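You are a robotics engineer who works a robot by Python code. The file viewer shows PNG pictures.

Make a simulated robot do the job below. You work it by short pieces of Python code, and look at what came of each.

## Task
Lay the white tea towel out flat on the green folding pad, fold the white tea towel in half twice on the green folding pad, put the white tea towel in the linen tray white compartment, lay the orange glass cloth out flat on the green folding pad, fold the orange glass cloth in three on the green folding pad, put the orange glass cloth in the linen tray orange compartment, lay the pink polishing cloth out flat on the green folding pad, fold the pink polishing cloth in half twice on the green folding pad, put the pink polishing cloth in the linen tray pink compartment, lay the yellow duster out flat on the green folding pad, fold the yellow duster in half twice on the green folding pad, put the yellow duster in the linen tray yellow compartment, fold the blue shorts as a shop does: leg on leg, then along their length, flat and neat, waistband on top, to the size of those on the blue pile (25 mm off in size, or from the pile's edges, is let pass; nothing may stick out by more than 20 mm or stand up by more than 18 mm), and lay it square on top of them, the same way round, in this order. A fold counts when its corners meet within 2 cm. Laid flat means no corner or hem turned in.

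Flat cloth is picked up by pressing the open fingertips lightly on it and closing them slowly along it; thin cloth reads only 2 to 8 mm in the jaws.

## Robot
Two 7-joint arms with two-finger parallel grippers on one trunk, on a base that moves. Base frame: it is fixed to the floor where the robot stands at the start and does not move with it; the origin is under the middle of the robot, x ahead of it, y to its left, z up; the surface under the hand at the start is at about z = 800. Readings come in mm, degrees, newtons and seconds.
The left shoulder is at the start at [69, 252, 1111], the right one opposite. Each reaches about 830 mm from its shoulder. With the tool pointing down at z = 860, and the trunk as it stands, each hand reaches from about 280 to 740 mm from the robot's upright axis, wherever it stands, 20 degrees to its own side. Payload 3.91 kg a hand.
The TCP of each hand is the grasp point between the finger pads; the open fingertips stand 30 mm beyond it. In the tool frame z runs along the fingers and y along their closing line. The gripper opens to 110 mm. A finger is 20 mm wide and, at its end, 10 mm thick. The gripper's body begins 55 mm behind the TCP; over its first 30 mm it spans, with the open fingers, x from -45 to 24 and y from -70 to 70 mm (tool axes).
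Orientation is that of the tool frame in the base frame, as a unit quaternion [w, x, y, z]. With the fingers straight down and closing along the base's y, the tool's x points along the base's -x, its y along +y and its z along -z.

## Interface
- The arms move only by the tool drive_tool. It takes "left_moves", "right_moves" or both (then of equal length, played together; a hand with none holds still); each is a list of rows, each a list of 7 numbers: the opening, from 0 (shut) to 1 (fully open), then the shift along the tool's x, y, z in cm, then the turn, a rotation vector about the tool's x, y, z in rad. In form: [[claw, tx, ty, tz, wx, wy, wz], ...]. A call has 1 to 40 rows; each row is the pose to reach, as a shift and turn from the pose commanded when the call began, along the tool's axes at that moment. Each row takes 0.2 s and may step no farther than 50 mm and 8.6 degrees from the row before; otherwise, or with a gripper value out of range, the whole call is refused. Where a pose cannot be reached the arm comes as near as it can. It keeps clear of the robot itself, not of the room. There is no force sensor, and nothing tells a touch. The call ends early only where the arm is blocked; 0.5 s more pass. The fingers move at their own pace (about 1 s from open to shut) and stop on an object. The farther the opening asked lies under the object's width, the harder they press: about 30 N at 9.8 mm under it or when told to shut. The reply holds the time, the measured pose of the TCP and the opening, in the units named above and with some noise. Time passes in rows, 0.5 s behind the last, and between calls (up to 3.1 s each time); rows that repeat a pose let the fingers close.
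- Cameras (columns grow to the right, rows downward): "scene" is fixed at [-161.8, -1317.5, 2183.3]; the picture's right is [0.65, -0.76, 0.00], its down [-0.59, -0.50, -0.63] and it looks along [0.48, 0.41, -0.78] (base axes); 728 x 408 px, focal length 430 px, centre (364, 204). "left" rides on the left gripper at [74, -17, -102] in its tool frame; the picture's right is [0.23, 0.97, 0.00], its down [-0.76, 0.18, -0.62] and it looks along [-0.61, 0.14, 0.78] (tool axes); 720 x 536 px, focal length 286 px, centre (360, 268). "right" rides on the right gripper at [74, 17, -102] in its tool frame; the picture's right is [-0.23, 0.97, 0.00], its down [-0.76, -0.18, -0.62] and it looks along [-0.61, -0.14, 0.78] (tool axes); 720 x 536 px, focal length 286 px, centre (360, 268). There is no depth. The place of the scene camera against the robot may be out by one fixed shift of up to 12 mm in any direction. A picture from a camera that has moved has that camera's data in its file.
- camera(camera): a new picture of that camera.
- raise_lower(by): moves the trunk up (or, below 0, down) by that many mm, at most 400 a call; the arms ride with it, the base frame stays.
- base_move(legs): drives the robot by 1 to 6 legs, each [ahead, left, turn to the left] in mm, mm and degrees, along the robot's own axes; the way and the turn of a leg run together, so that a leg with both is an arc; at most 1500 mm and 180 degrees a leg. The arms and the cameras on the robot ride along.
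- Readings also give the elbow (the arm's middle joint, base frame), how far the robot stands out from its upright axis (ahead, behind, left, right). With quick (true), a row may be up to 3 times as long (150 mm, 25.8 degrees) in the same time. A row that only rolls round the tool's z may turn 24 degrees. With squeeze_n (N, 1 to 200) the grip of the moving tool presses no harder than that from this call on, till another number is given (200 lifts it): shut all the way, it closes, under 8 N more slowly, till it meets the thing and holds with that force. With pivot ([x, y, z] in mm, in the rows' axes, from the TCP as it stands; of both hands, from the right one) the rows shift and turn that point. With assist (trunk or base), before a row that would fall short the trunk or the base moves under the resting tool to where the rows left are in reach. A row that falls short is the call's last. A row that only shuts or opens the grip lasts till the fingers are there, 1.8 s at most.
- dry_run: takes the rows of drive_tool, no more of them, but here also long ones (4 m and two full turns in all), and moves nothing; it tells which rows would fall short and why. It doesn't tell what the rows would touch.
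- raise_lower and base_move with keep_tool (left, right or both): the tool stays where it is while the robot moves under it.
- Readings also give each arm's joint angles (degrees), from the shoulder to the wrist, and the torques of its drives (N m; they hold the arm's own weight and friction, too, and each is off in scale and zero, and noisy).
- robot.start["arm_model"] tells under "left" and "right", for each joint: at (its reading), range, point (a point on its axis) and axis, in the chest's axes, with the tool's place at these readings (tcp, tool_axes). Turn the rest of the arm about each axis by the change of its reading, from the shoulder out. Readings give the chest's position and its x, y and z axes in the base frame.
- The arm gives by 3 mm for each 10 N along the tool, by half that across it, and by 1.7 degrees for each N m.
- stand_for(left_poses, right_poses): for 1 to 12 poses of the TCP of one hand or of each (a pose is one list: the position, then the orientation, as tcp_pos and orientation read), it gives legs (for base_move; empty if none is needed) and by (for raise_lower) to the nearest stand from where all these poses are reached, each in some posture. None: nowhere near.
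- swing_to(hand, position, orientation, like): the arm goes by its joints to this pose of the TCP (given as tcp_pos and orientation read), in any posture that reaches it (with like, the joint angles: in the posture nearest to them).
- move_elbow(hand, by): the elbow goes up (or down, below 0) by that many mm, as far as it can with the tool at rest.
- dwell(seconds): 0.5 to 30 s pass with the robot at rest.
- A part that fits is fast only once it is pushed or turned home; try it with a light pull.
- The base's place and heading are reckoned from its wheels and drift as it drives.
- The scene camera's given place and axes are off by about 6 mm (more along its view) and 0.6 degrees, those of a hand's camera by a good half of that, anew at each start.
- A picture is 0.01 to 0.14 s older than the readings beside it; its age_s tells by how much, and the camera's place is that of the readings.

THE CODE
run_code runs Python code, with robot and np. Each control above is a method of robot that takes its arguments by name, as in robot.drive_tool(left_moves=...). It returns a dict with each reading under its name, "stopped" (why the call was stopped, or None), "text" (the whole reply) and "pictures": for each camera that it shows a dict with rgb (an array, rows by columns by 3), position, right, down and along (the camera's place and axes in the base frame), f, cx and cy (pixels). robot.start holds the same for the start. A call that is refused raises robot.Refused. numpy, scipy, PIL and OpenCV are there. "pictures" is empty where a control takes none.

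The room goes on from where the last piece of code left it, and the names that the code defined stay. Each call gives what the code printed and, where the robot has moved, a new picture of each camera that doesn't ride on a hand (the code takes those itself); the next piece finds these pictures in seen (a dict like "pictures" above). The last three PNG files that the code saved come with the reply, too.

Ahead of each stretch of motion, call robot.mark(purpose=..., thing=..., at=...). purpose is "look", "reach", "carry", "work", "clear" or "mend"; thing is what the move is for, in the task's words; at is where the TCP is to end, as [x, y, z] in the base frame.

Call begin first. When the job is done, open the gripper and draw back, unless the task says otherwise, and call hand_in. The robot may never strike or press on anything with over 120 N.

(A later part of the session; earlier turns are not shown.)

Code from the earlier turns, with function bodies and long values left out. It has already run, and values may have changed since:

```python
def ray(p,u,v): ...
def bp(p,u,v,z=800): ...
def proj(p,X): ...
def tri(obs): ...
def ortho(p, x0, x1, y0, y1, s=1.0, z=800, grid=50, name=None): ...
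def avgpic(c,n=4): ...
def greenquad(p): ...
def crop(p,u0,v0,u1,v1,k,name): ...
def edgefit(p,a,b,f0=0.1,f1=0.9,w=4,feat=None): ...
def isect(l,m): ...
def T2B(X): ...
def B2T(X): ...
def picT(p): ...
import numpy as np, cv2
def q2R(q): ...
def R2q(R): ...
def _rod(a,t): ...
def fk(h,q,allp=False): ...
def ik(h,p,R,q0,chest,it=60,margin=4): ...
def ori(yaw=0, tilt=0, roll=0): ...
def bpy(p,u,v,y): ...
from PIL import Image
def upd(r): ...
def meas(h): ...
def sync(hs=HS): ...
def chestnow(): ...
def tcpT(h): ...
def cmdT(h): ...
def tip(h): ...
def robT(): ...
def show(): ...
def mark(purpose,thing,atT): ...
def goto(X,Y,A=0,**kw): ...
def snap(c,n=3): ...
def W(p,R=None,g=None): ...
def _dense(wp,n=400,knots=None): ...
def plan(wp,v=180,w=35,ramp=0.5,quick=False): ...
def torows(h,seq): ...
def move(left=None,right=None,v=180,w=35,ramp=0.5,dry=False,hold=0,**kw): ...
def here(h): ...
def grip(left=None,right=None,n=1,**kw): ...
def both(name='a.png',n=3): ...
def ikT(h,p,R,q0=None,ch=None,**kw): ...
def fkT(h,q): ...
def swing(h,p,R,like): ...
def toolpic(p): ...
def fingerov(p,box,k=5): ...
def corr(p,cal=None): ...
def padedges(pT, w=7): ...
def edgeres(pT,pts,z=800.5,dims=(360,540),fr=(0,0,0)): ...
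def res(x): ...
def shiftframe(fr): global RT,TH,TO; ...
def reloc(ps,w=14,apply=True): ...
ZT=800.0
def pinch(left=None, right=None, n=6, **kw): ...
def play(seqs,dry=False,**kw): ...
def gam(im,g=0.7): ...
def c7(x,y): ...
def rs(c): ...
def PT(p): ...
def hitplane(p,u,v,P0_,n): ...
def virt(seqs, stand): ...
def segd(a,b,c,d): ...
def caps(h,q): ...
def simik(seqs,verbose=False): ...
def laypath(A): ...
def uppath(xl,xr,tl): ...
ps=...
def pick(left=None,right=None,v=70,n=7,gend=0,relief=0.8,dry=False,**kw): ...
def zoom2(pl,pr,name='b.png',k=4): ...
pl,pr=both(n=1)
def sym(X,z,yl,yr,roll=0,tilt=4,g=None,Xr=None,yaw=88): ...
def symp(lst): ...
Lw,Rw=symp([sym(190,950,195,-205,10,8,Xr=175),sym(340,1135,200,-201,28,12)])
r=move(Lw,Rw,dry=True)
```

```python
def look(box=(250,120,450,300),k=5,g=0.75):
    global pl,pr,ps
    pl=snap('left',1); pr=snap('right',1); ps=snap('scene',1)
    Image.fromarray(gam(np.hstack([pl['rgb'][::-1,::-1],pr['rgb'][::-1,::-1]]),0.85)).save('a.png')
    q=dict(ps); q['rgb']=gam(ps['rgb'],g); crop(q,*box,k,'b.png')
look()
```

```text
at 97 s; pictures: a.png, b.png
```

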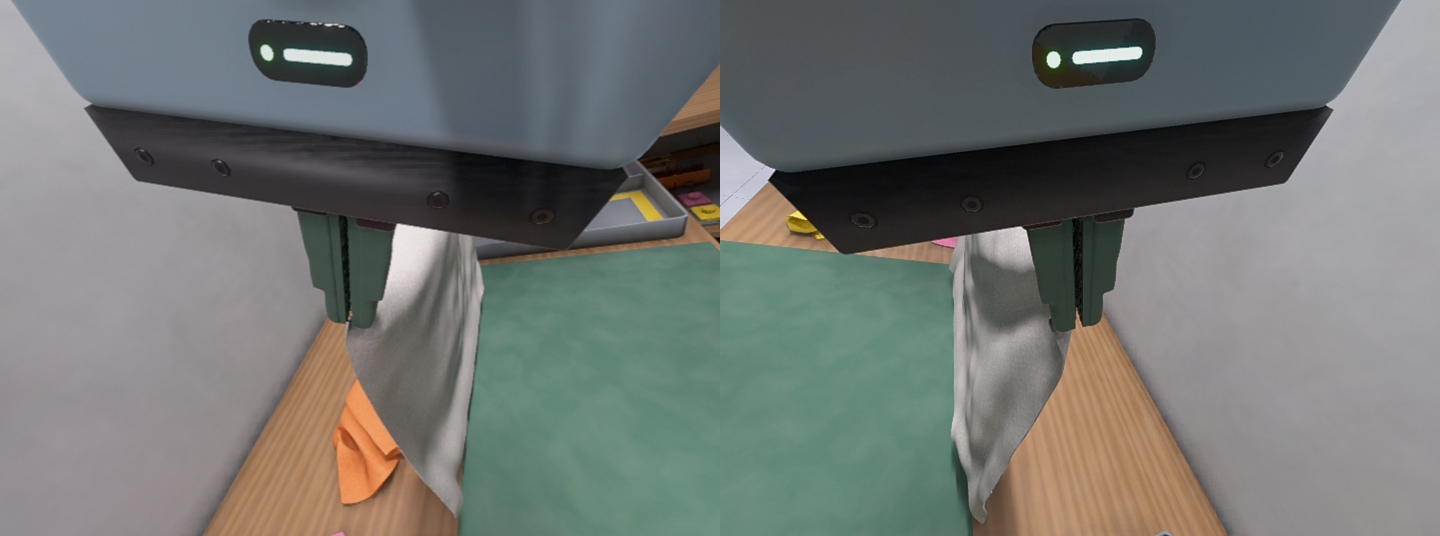

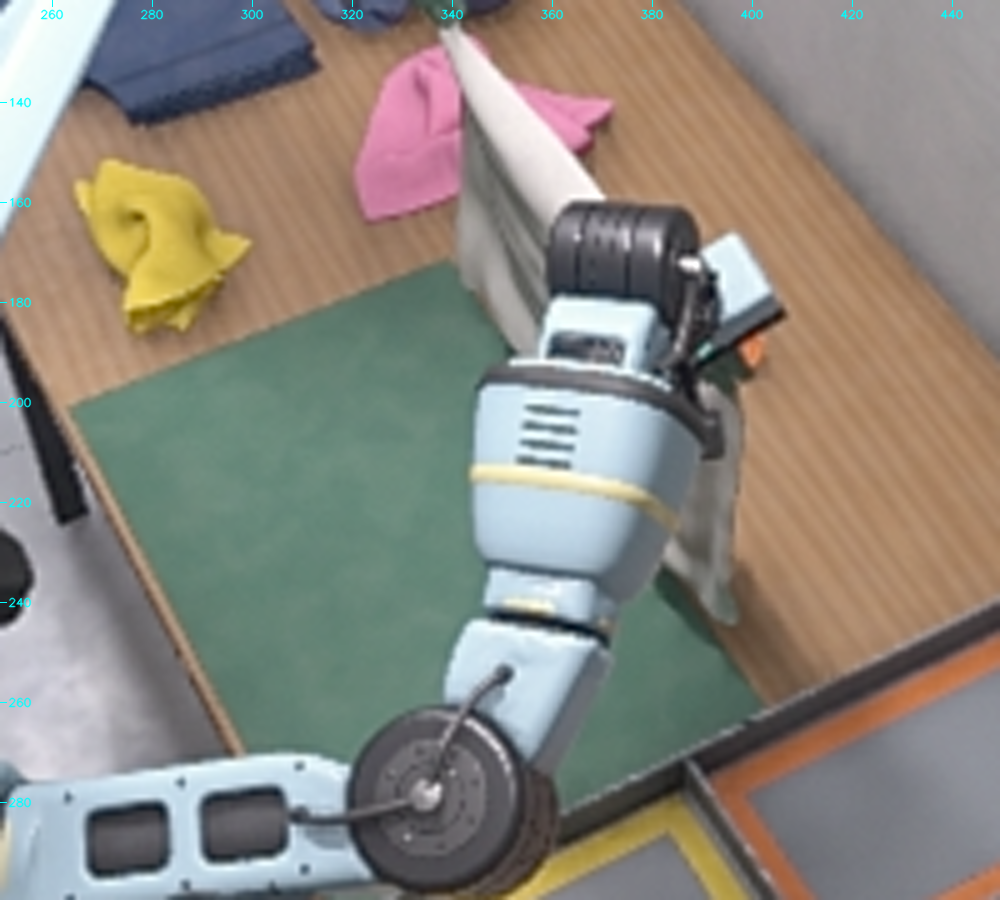

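```python
print(tri([(PT(ps),342.5,176.5),(PT(pl),262,18)]))
print(tri([(PT(ps),396,244),(PT(pr),457,13)]))
print(tri([(PT(pr),720-1-(951-720),536-1-268),(PT(pl),262,18)]))
print(tri([(PT(pl),720-1-484,536-1-290),(PT(pr),457,13)]))
```

```text
(array([347.3198018 , 206.1467979 , 834.87982029]), [array([ 0.6, -0.3]), array([-2.8, -1.6])])
(array([ 351.54930421, -220.86155091,  868.1031374 ]), [array([ 0.2, -0. ]), array([0.6, 0.1])])
(array([345.987772  , 206.48014792, 838.37583916]), [array([-1.7,  0.1]), array([-3.3, -1.2])])
(array([ 358.83936767, -204.31994852,  785.69095321]), [array([6.7, 0.8]), array([12.3, -4.4])])
at 97 s; pictures: none, as the robot has not moved
```

```python
Lw,Rw=symp([sym(385,1120,203,-201,34,10),sym(345,1060,203,-201,32,10),sym(255,1032,203,-201,26,8,Xr=262),sym(150,935,203,-201,18,6,Xr=162),sym(70,845,203,-201,12,5,Xr=85),sym(40,807,203,-201,10,4,Xr=56)])
r=move(Lw,Rw,dry=True)
if 'every row' in r['text']:
    mark('mend','white tea towel',[50,-205,837])
    move(Lw,Rw,v=150); show()
    look(); zoom2(pl,pr,'c.png')
```

```text
DRY 18 every row is in reach
left tip [ 40.1 202.2 809.1] err [-0.  -0.8  2.1] ang 0.2 gap 1.2 q [104  60 -94 141  62 -81  -4]
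right tip [  55.4 -202.4  807.8] err [-0.6 -1.4  0.8] ang 0.1 gap 1.9 q [105  55 -94 138  63 -81  -2]
robot [-319.7  -10.3    0.6] chest 1121.4 t 104.6 stopped None
at 105 s; pictures: scene, a.png, b.png, c.png
```

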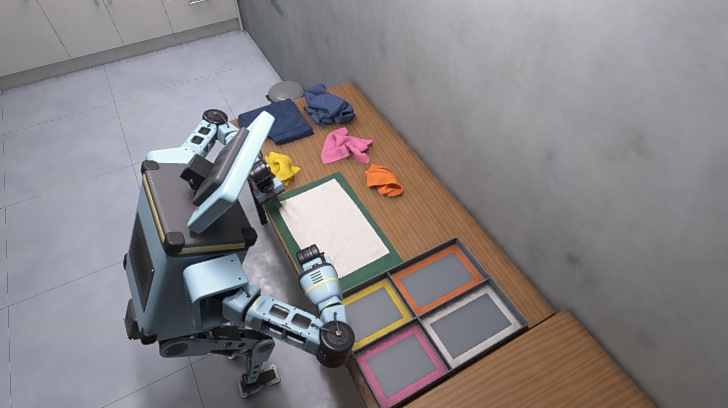

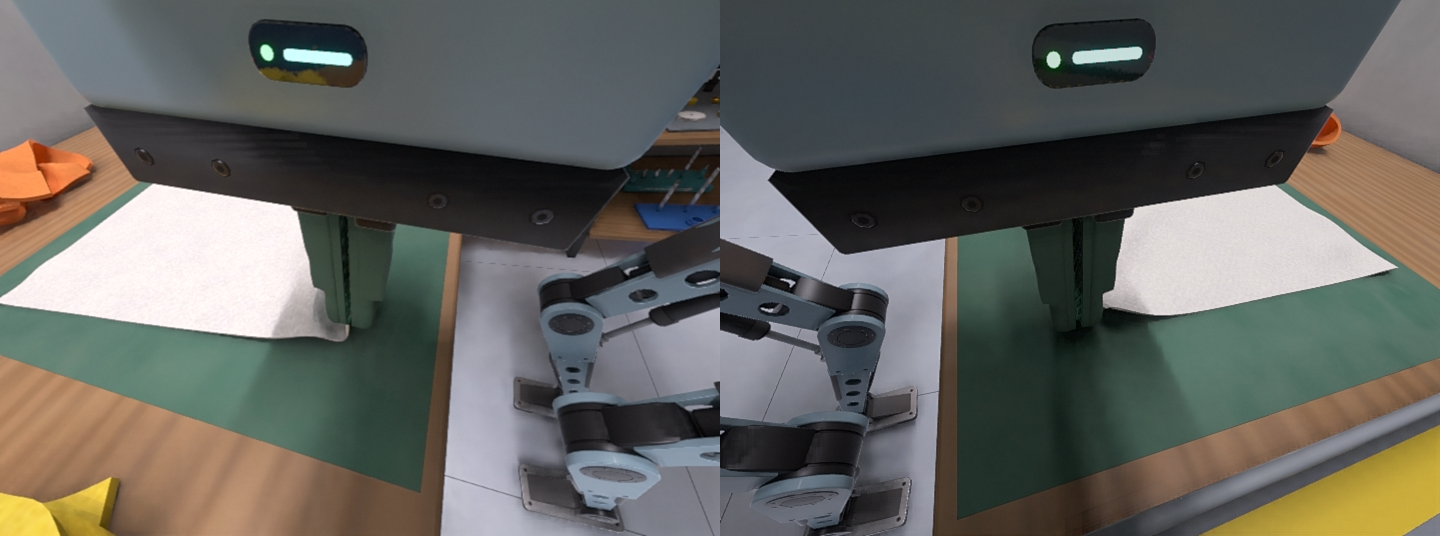

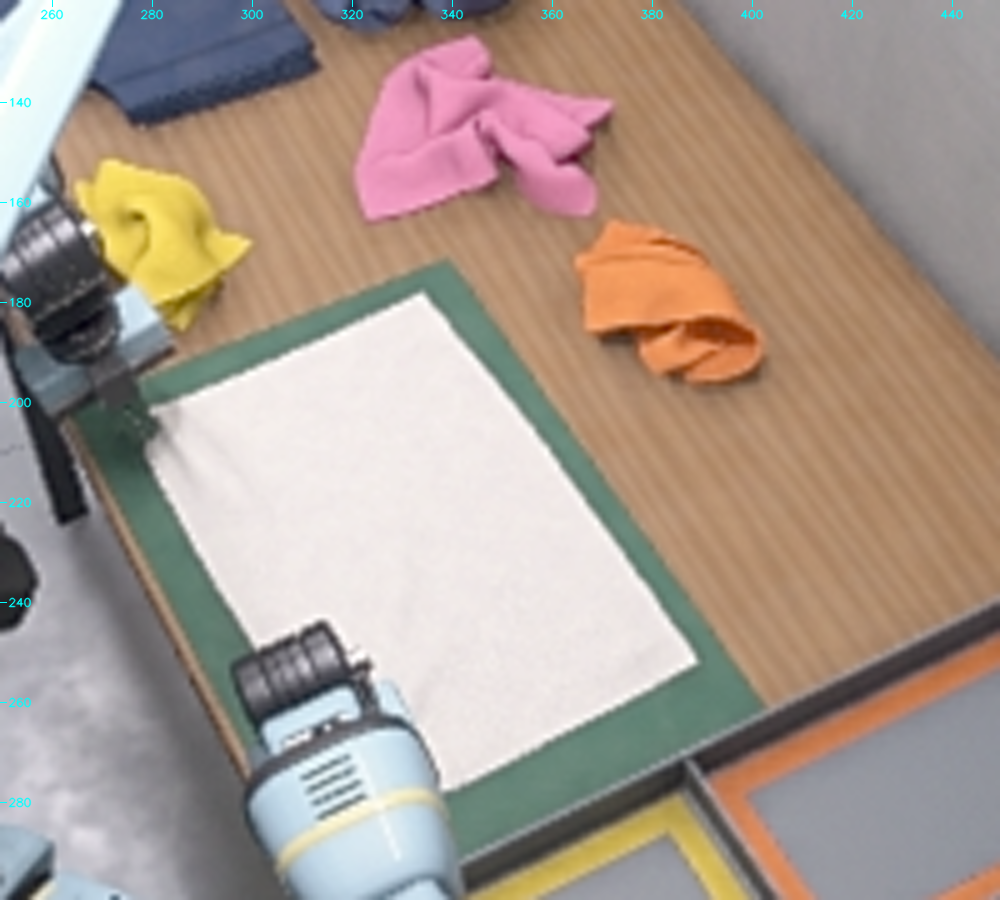

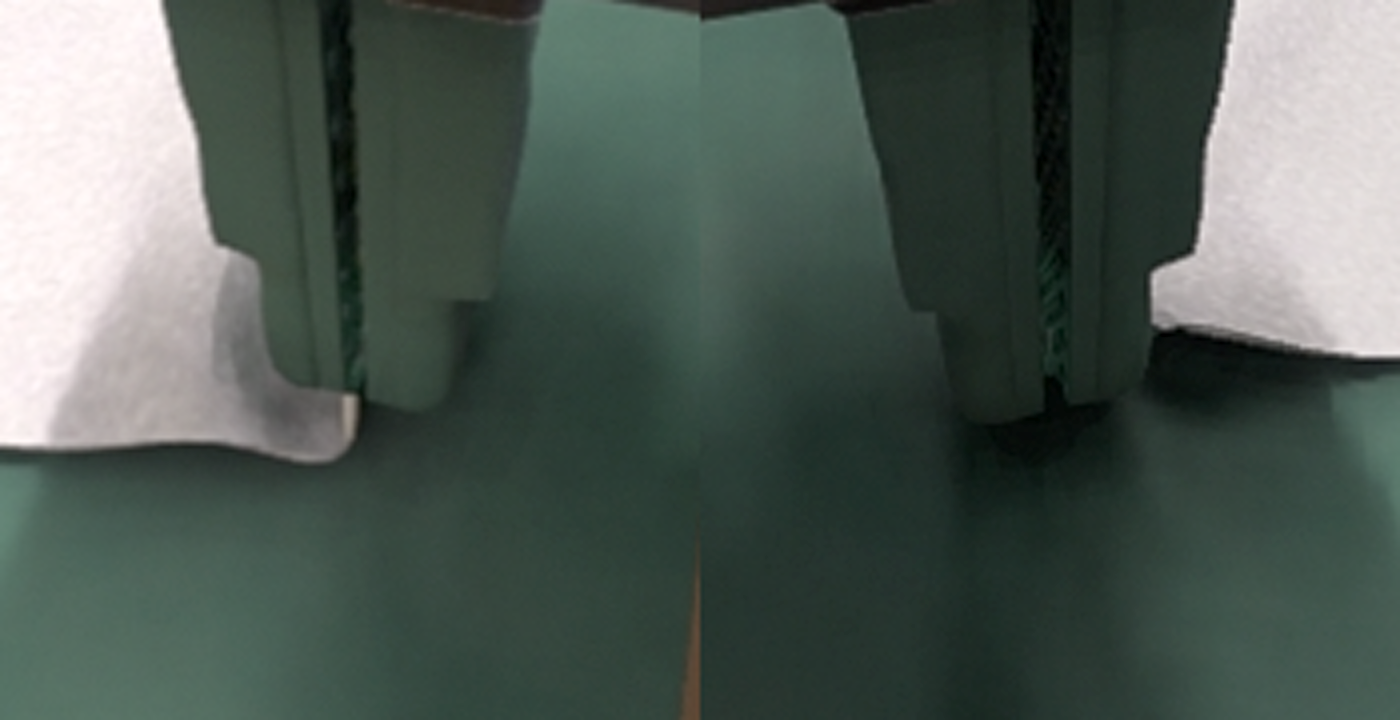

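```python
mark('clear','white tea towel',[40,-205,890])
a=sym(39,806,203,-203,10,4,Xr=54,g=0); b=sym(38,806,203,-203,10,4,Xr=50,g=44); c=sym(40,860,200,-200,4,6,Xr=45,g=36)
pL,RL=here('left');pR,RR=here('right')
s={'left':[(pL+[-1*i/4,0,-1*i/4],RL,11.*i) for i in range(1,5)],'right':[(pR+[-4*i/4,-1,-3*min(1,i/2)],RR,11.*i) for i in range(1,5)]}
play(s); move([c[0]],[c[1]],v=100); show()
pl=snap('left',4);pr=snap('right',4);ps=snap('scene',3)
Image.fromarray(np.hstack([pl['rgb'][::-1,::-1],pr['rgb'][::-1,::-1]])).save('a.png')
Image.fromarray(np.hstack([ortho(PT(pl),-10,130,110,250,5,z=802,grid=10),ortho(PT(pr),-10,130,-250,-110,5,z=802,grid=10)])).save('o1.png')
ortho(PT(ps),-50,420,-330,330,1.6,z=802,name='o2.png');
```

```text
left tip [ 41.1 199.1 858.4] err [ 1.3 -1.  -1.6] ang 0.3 gap 36.6 q [109  60 -87 139  80 -83 -10]
right tip [  46.5 -202.9  859.8] err [ 1.6 -2.8 -0.2] ang 0.4 gap 36.3 q [111  57 -89 138  80 -83  -6]
robot [-319.7  -10.3    0.6] chest 1121.7 t 107.7 stopped None
at 108 s; pictures: scene, a.png, o1.png, o2.png
```

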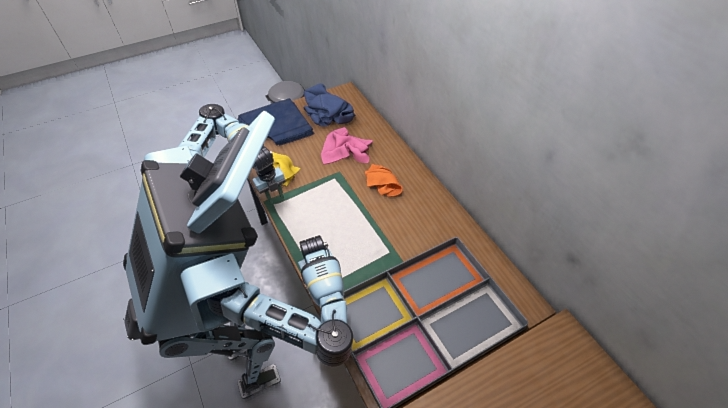

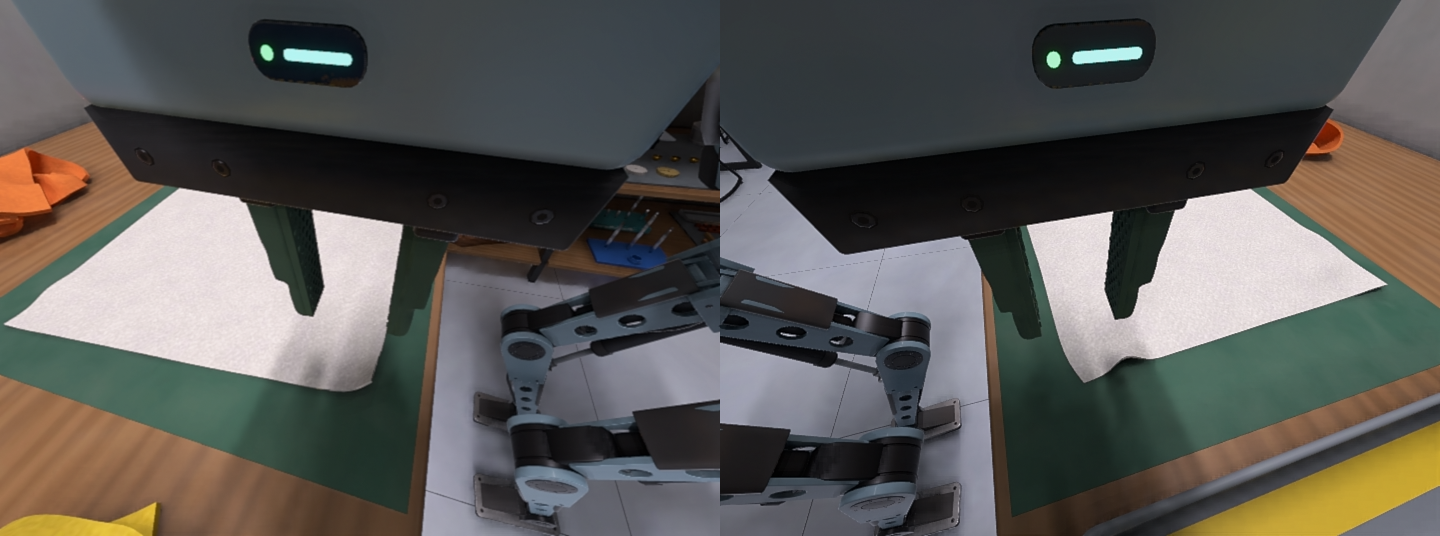

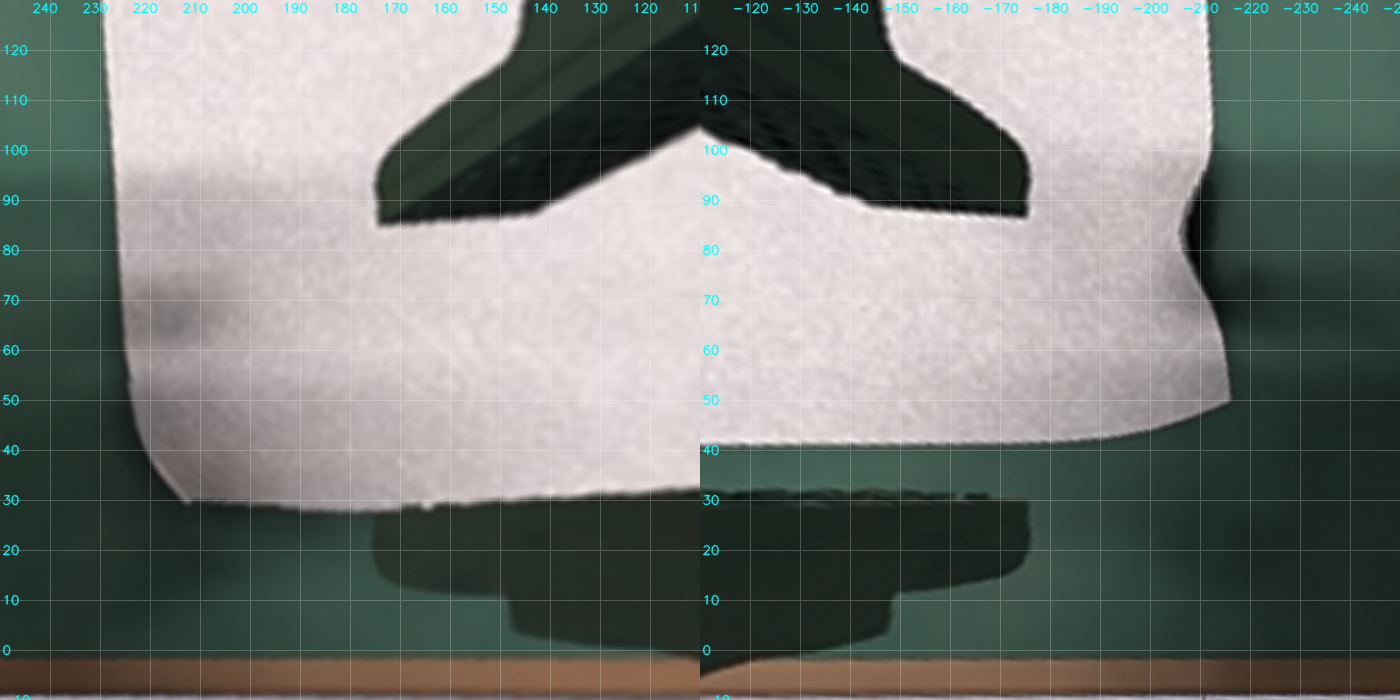

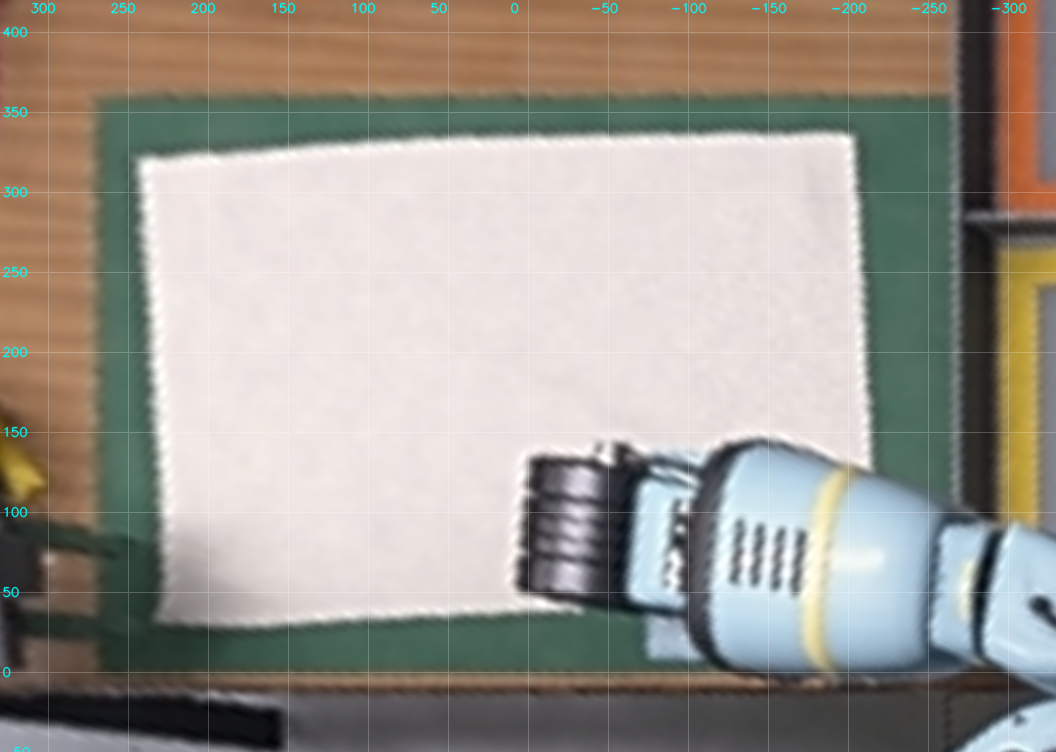

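```python
def F(u,v): return 719-u,535-v   # from the flipped view to raw pixels
print('FL',tri([(PT(pl),*F(5,324)),(PT(ps),334.5,177.7)]),bp(PT(pl),*F(5,324),801.5))
print('FR',tri([(PT(pr),*F(1387-720,284)),(PT(ps),389.3,251.5)]),bp(PT(pr),*F(1387-720,284),801.5))
mark('reach','white tea towel',[52,-202,830])
pick([W([36,207,815],ori(-88,3,2),34),W([36,207,799.3])],[W([52,-201,815],ori(88,3,-2),34),W([52,-201,799.3])],n=5); show()
p1,p2=snap('left',1),snap('right',1); zoom2(p1,p2,'a.png')
mark('work','white tea towel',[60,-202,860])
move([W([43,207,830],ori(-88,3,0))],[W([59,-201,830],ori(88,3,0))],v=80); show()
p1,p2=snap('left',1),snap('right',1); zoom2(p1,p2,'b.png')
```

```text
FL (array([321.01261143, 240.62434535, 802.96820611]), [array([4.4, 0. ]), array([-0.1,  0.5])]) [319.92018326 239.3394681  801.5       ]
FR (array([ 337.17494011, -201.32399837,  802.28372647]), [array([-0.5, -0.8]), array([-0.1, -0.2])]) [ 339.21805665 -200.0882796   801.5       ]
left tip [ 34.9 208.  801.9] err [-1.   0.9  1.8] ang 0.3 gap 2.2 q [103  58 -93 136  71 -82 -10]
right tip [  52.4 -201.9  803.5] err [ 0.5 -0.9  3.4] ang 0.2 gap 1.8 q [105  53 -94 132  72 -82  -7]
robot [-319.7  -10.3    0.6] chest 1124.9 t 121.3 stopped None
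left tip [ 43.  208.  829.6] err [ 0.   1.1 -0.4] ang 0.2 gap 2.2 q [106  58 -90 134  79 -84 -12]
right tip [  59.3 -202.2  830.5] err [ 0.2 -1.1  0.5] ang 0.2 gap 1.8 q [108  53 -91 131  79 -84  -9]
robot [-319.7  -10.3    0.6] chest 1124.6 t 122.7 stopped None
at 123 s; pictures: scene, a.png, b.png
```

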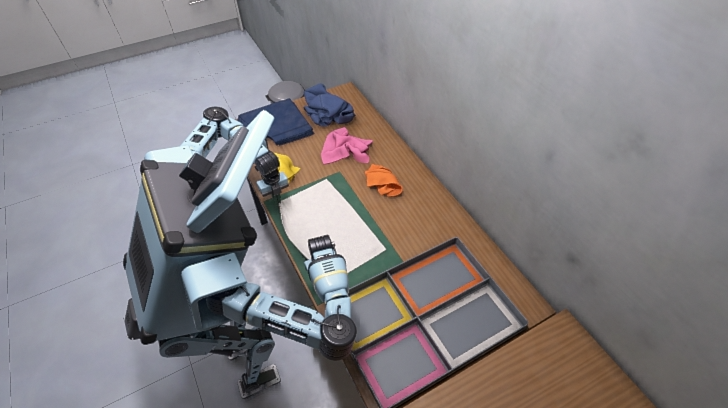

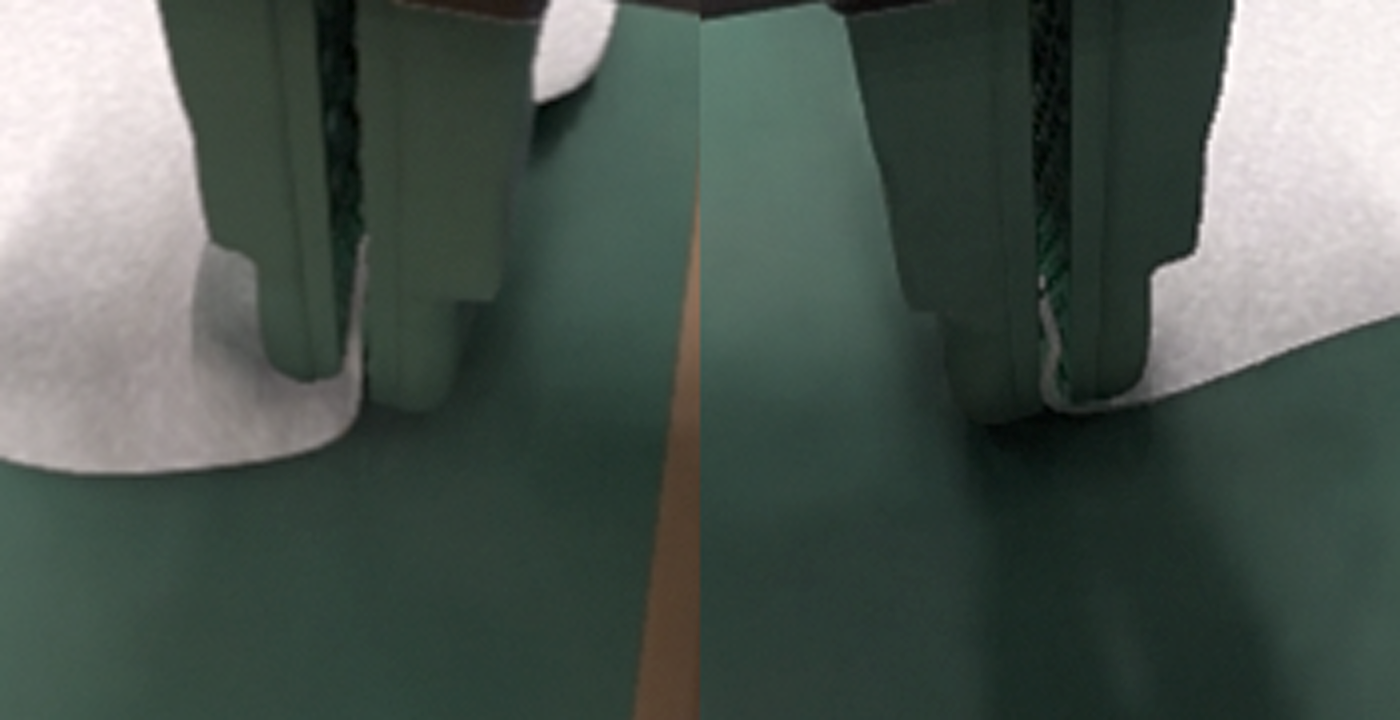

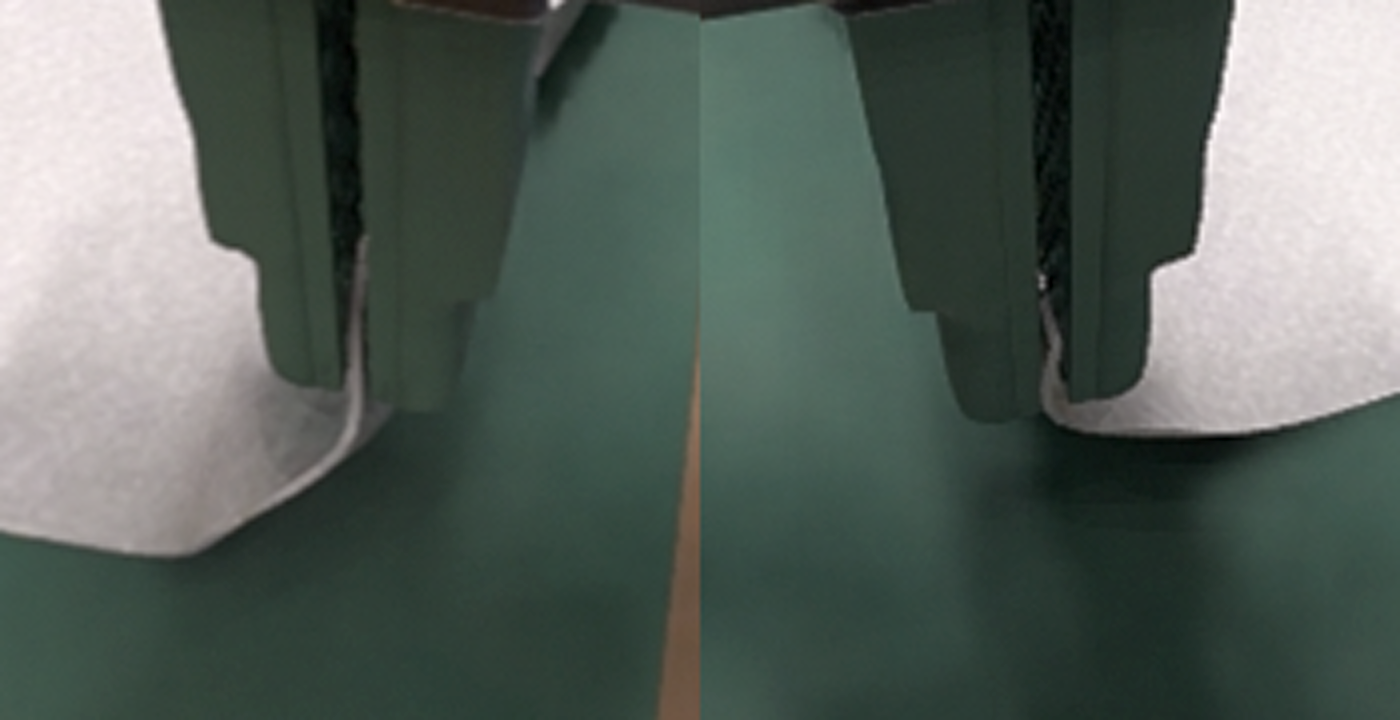

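```python
def pick(left=None,right=None,v=70,n=4,gend=0,relief=0.0,dry=False,**kw):
    wp={h:x for h,x in(('left',left),('right',right)) if x is not None}
    s=plan(wp,v,35,0.5)
    for h in s:
        p,R,g=s[h][-1]
        s[h]+=[(p,R,g)]+[(p+[0,0,relief*(i+1)/n],R,g+(gend-g)*(i+1)/n) for i in range(n)]
    return play(s,dry,**kw)
ps=snap('scene',4); ortho(PT(ps),-20,380,-280,280,2.4,z=802,grid=20,name='o2.png');
```

```text
at 123 s; pictures: o2.png
```

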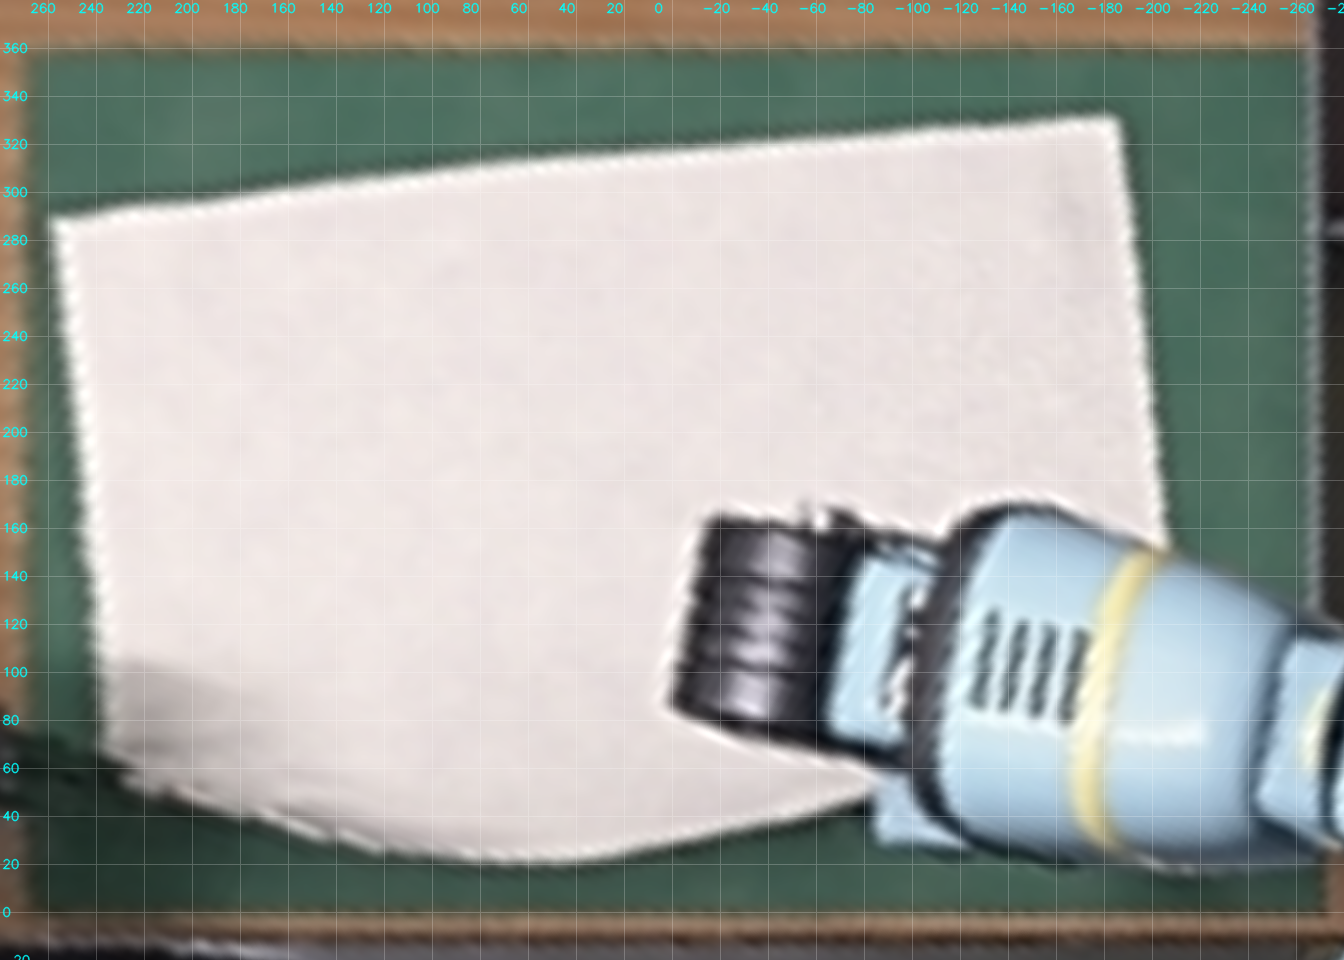

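```python
def foldwp(p0,p1,H,yaw0,yaw1,r0,r1,tilt=3,zend=None,sgn=1):
    out=[]
    for t,hh in((.25,.68),(.5,1),(.75,.72),(.92,.25),(1,0)):
        p=np.array(p0,float)+(np.array(p1,float)-p0)*t; p[2]=p1[2]+(H-(p1[2]-ZT))*hh
        out.append(W(p,ori(yaw0+(yaw1-yaw0)*min(1,t*2),tilt,sgn*(r0+(r1-r0)*t))))
    return out
Lw=foldwp(np.array([20,208,800.]),[268,237,814],115,-88,-84.5,0,-12)
Rw=foldwp(np.array([45,-201,800.]),[311,-172,814],115,88,95.5,0,-12,sgn=-1)
r=move(Lw,Rw,dry=True)
if 'every row' in r['text']:
    mark('work','white tea towel',[315,-172,843])
    move(Lw,Rw,v=130); show()
    pl=snap('left',3);pr=snap('right',3);ps=snap('scene',3)
    Image.fromarray(np.hstack([pl['rgb'][::-1,::-1],pr['rgb'][::-1,::-1]])).save('a.png')
    Image.fromarray(np.hstack([ortho(PT(pl),110,330,150,290,4,z=802,grid=10),ortho(PT(pr),150,370,-230,-90,4,z=802,grid=10)])).save('o1.png')
    ortho(PT(ps),-20,380,-280,280,2,z=802,grid=20,name='o2.png')
```

```text
DRY 12 every row is in reach
left tip [266.5 237.2 813.8] err [-1.5  0.2 -0.2] ang 0.0 gap 2.2 q [109  32 -88  66  94 -91 -52]
right tip [ 311.8 -173.   814.4] err [ 0.6 -1.   0.4] ang 0.4 gap 1.8 q [110  13 -88  43  92 -93 -66]
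robot [-319.7  -10.3    0.6] chest 1124.1 t 126.5 stopped None
at 127 s; pictures: scene, a.png, o1.png, o2.png
```

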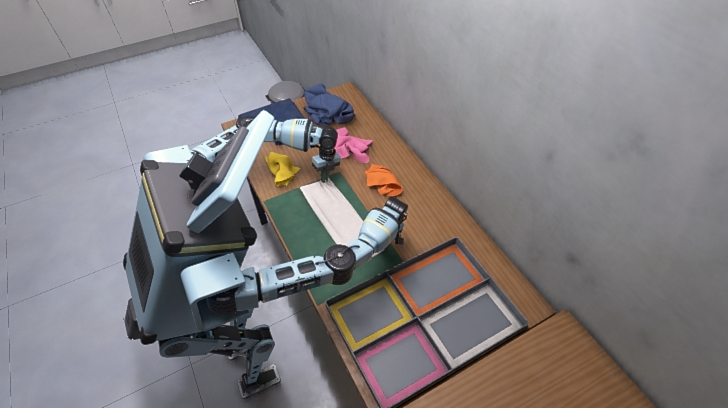

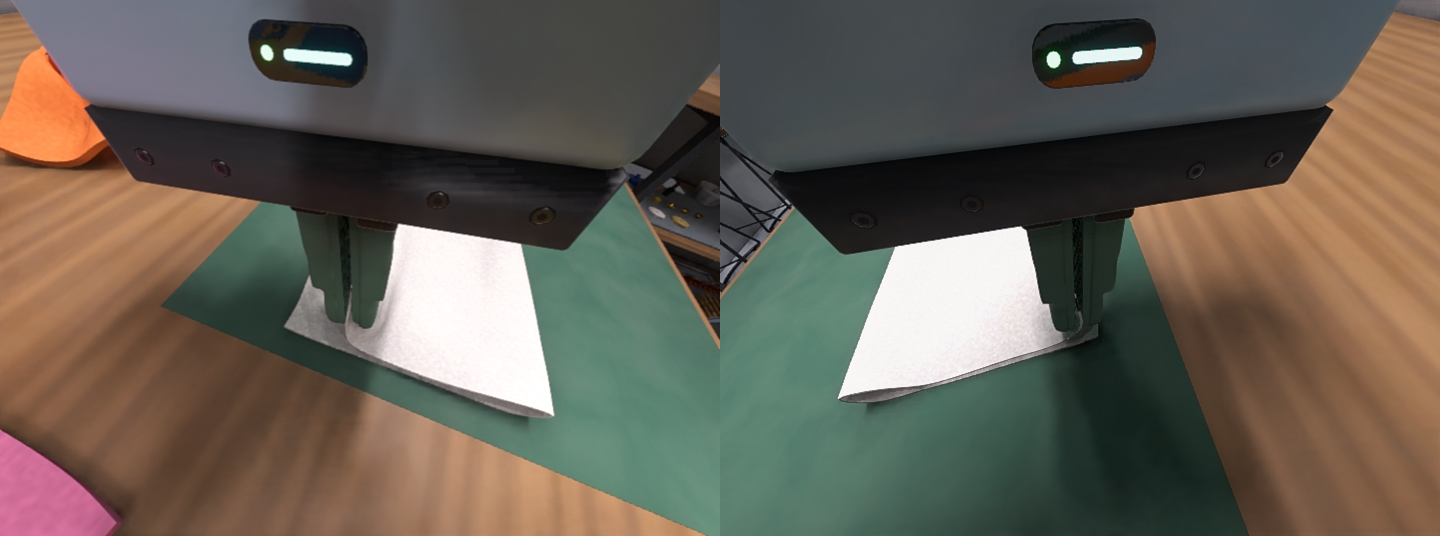

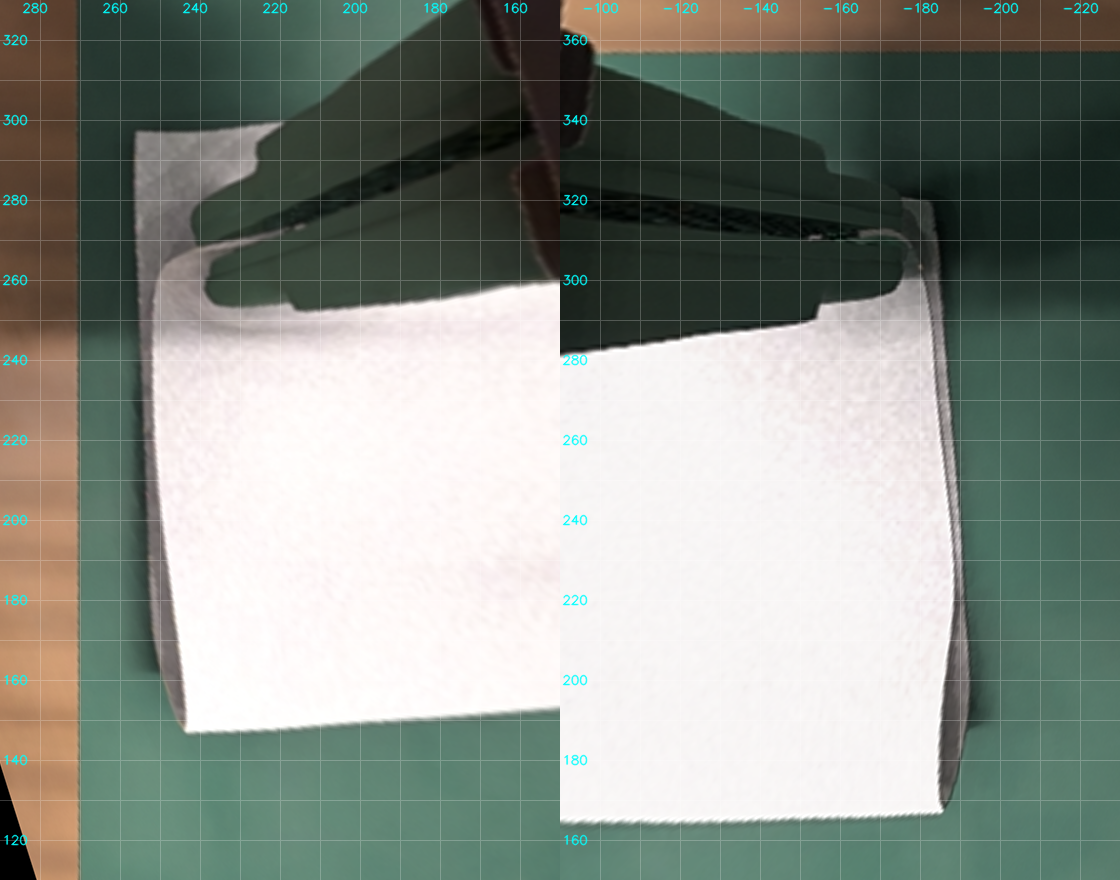

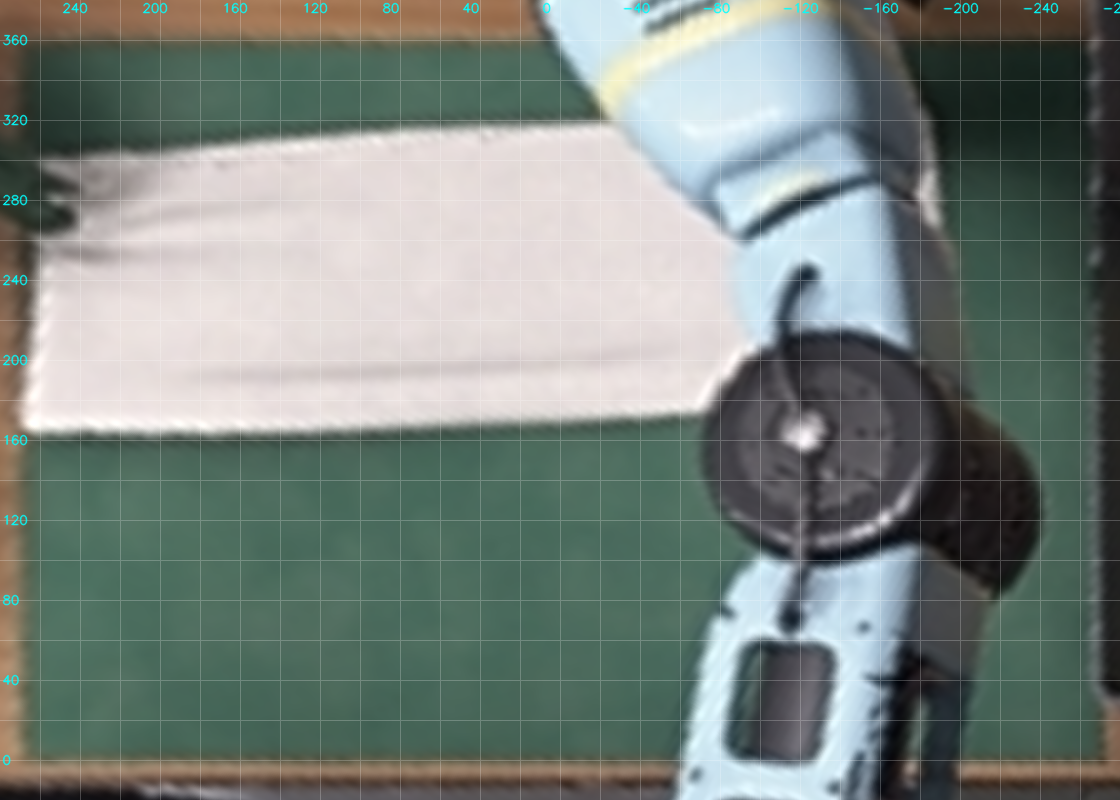

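```python
mark('work','white tea towel',[308,-172,838])
move([W([277,239,809],ori(-87,3,-15))],[W([303,-171,809],ori(93,3,15))],v=40); show()
def ends(x0=150,x1=350,yl=(170,290),yr=(-220,-100),s=4.5,name='o1.png',n=3,z=803):
    global pl,pr
    pl=snap('left',n);pr=snap('right',n)
    Image.fromarray(np.hstack([ortho(PT(pl),x0,x1,*yl,s,z=z,grid=10),ortho(PT(pr),x0,x1,*yr,s,z=z,grid=10)])).save(name)
ends(130,340)
```

```text
left tip [277.1 240.2 808.7] err [ 0.1  1.3 -0.3] ang 0.1 gap 2.1 q [109  28 -88  56  95 -94 -59]
right tip [ 303.6 -172.4  810.5] err [ 0.6 -1.5  1.5] ang 0.2 gap 1.8 q [109  11 -87  38  93 -96 -66]
robot [-319.7  -10.3    0.6] chest 1124.1 t 127.8 stopped None
at 128 s; pictures: scene, o1.png
```

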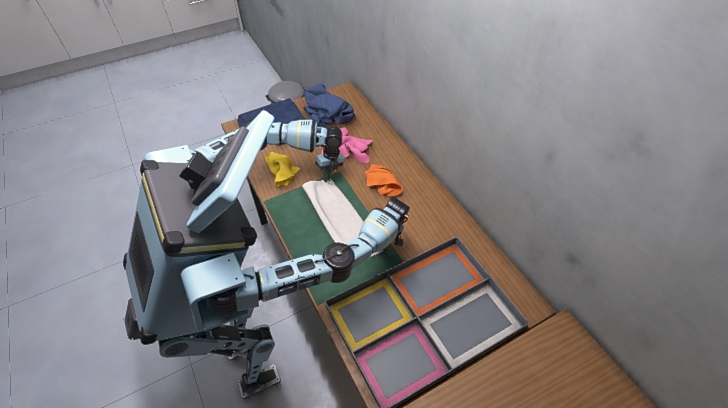

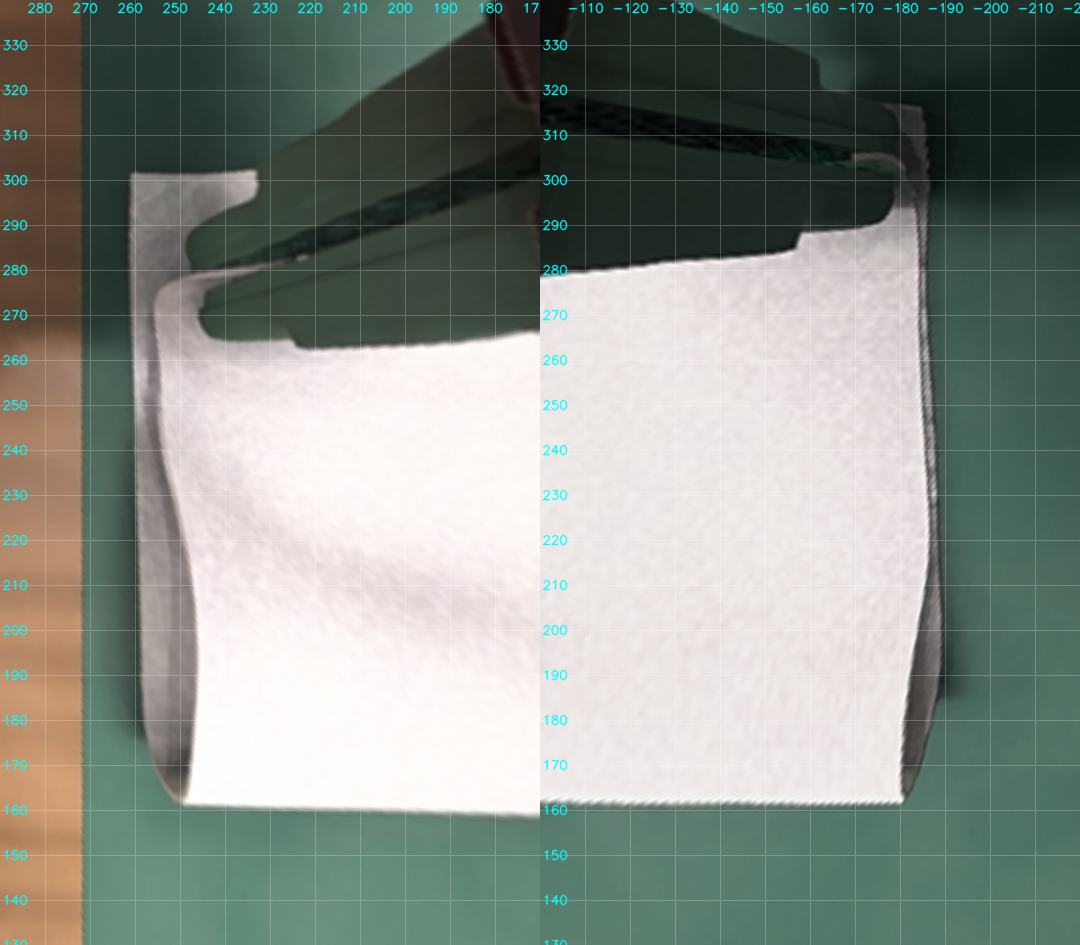

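```python
mark('clear','white tea towel',[300,-172,900])
pL,RL=here('left');pR,RR=here('right')
s={'left':[(pL+[4*i,0,0.8*i],RL,11.*i) for i in range(1,4)],'right':[(pR+[4*i,0,0.8*i],RR,11.*i) for i in range(1,4)]}
play(s); p1,p2=snap('left',1),snap('right',1); zoom2(p1,p2,'b.png')
move([W(pL+[20,0,14],ori(-87,3,-8)),W(pL+[0,-10,80],ori(-87,3,0))],[W(pR+[20,0,14],ori(93,3,8)),W(pR+[0,10,80],ori(93,3,0))],v=100); show()
ends(130,340); ps=snap('scene',3); ortho(PT(ps),100,380,-280,280,2.4,z=802,grid=20,name='o2.png');
```

```text
left tip [277.  229.1 888. ] err [ 0.   0.2 -1. ] ang 0.3 gap 33.4 q [116  38 -86  80  90 -89 -45]
right tip [ 303.1 -161.2  889.9] err [ 0.2 -0.1  0.9] ang 0.3 gap 33.1 q [118  24 -89  69  91 -89 -48]
robot [-319.7  -10.3    0.6] chest 1122.1 t 130.9 stopped None
at 131 s; pictures: scene, b.png, o1.png, o2.png
```

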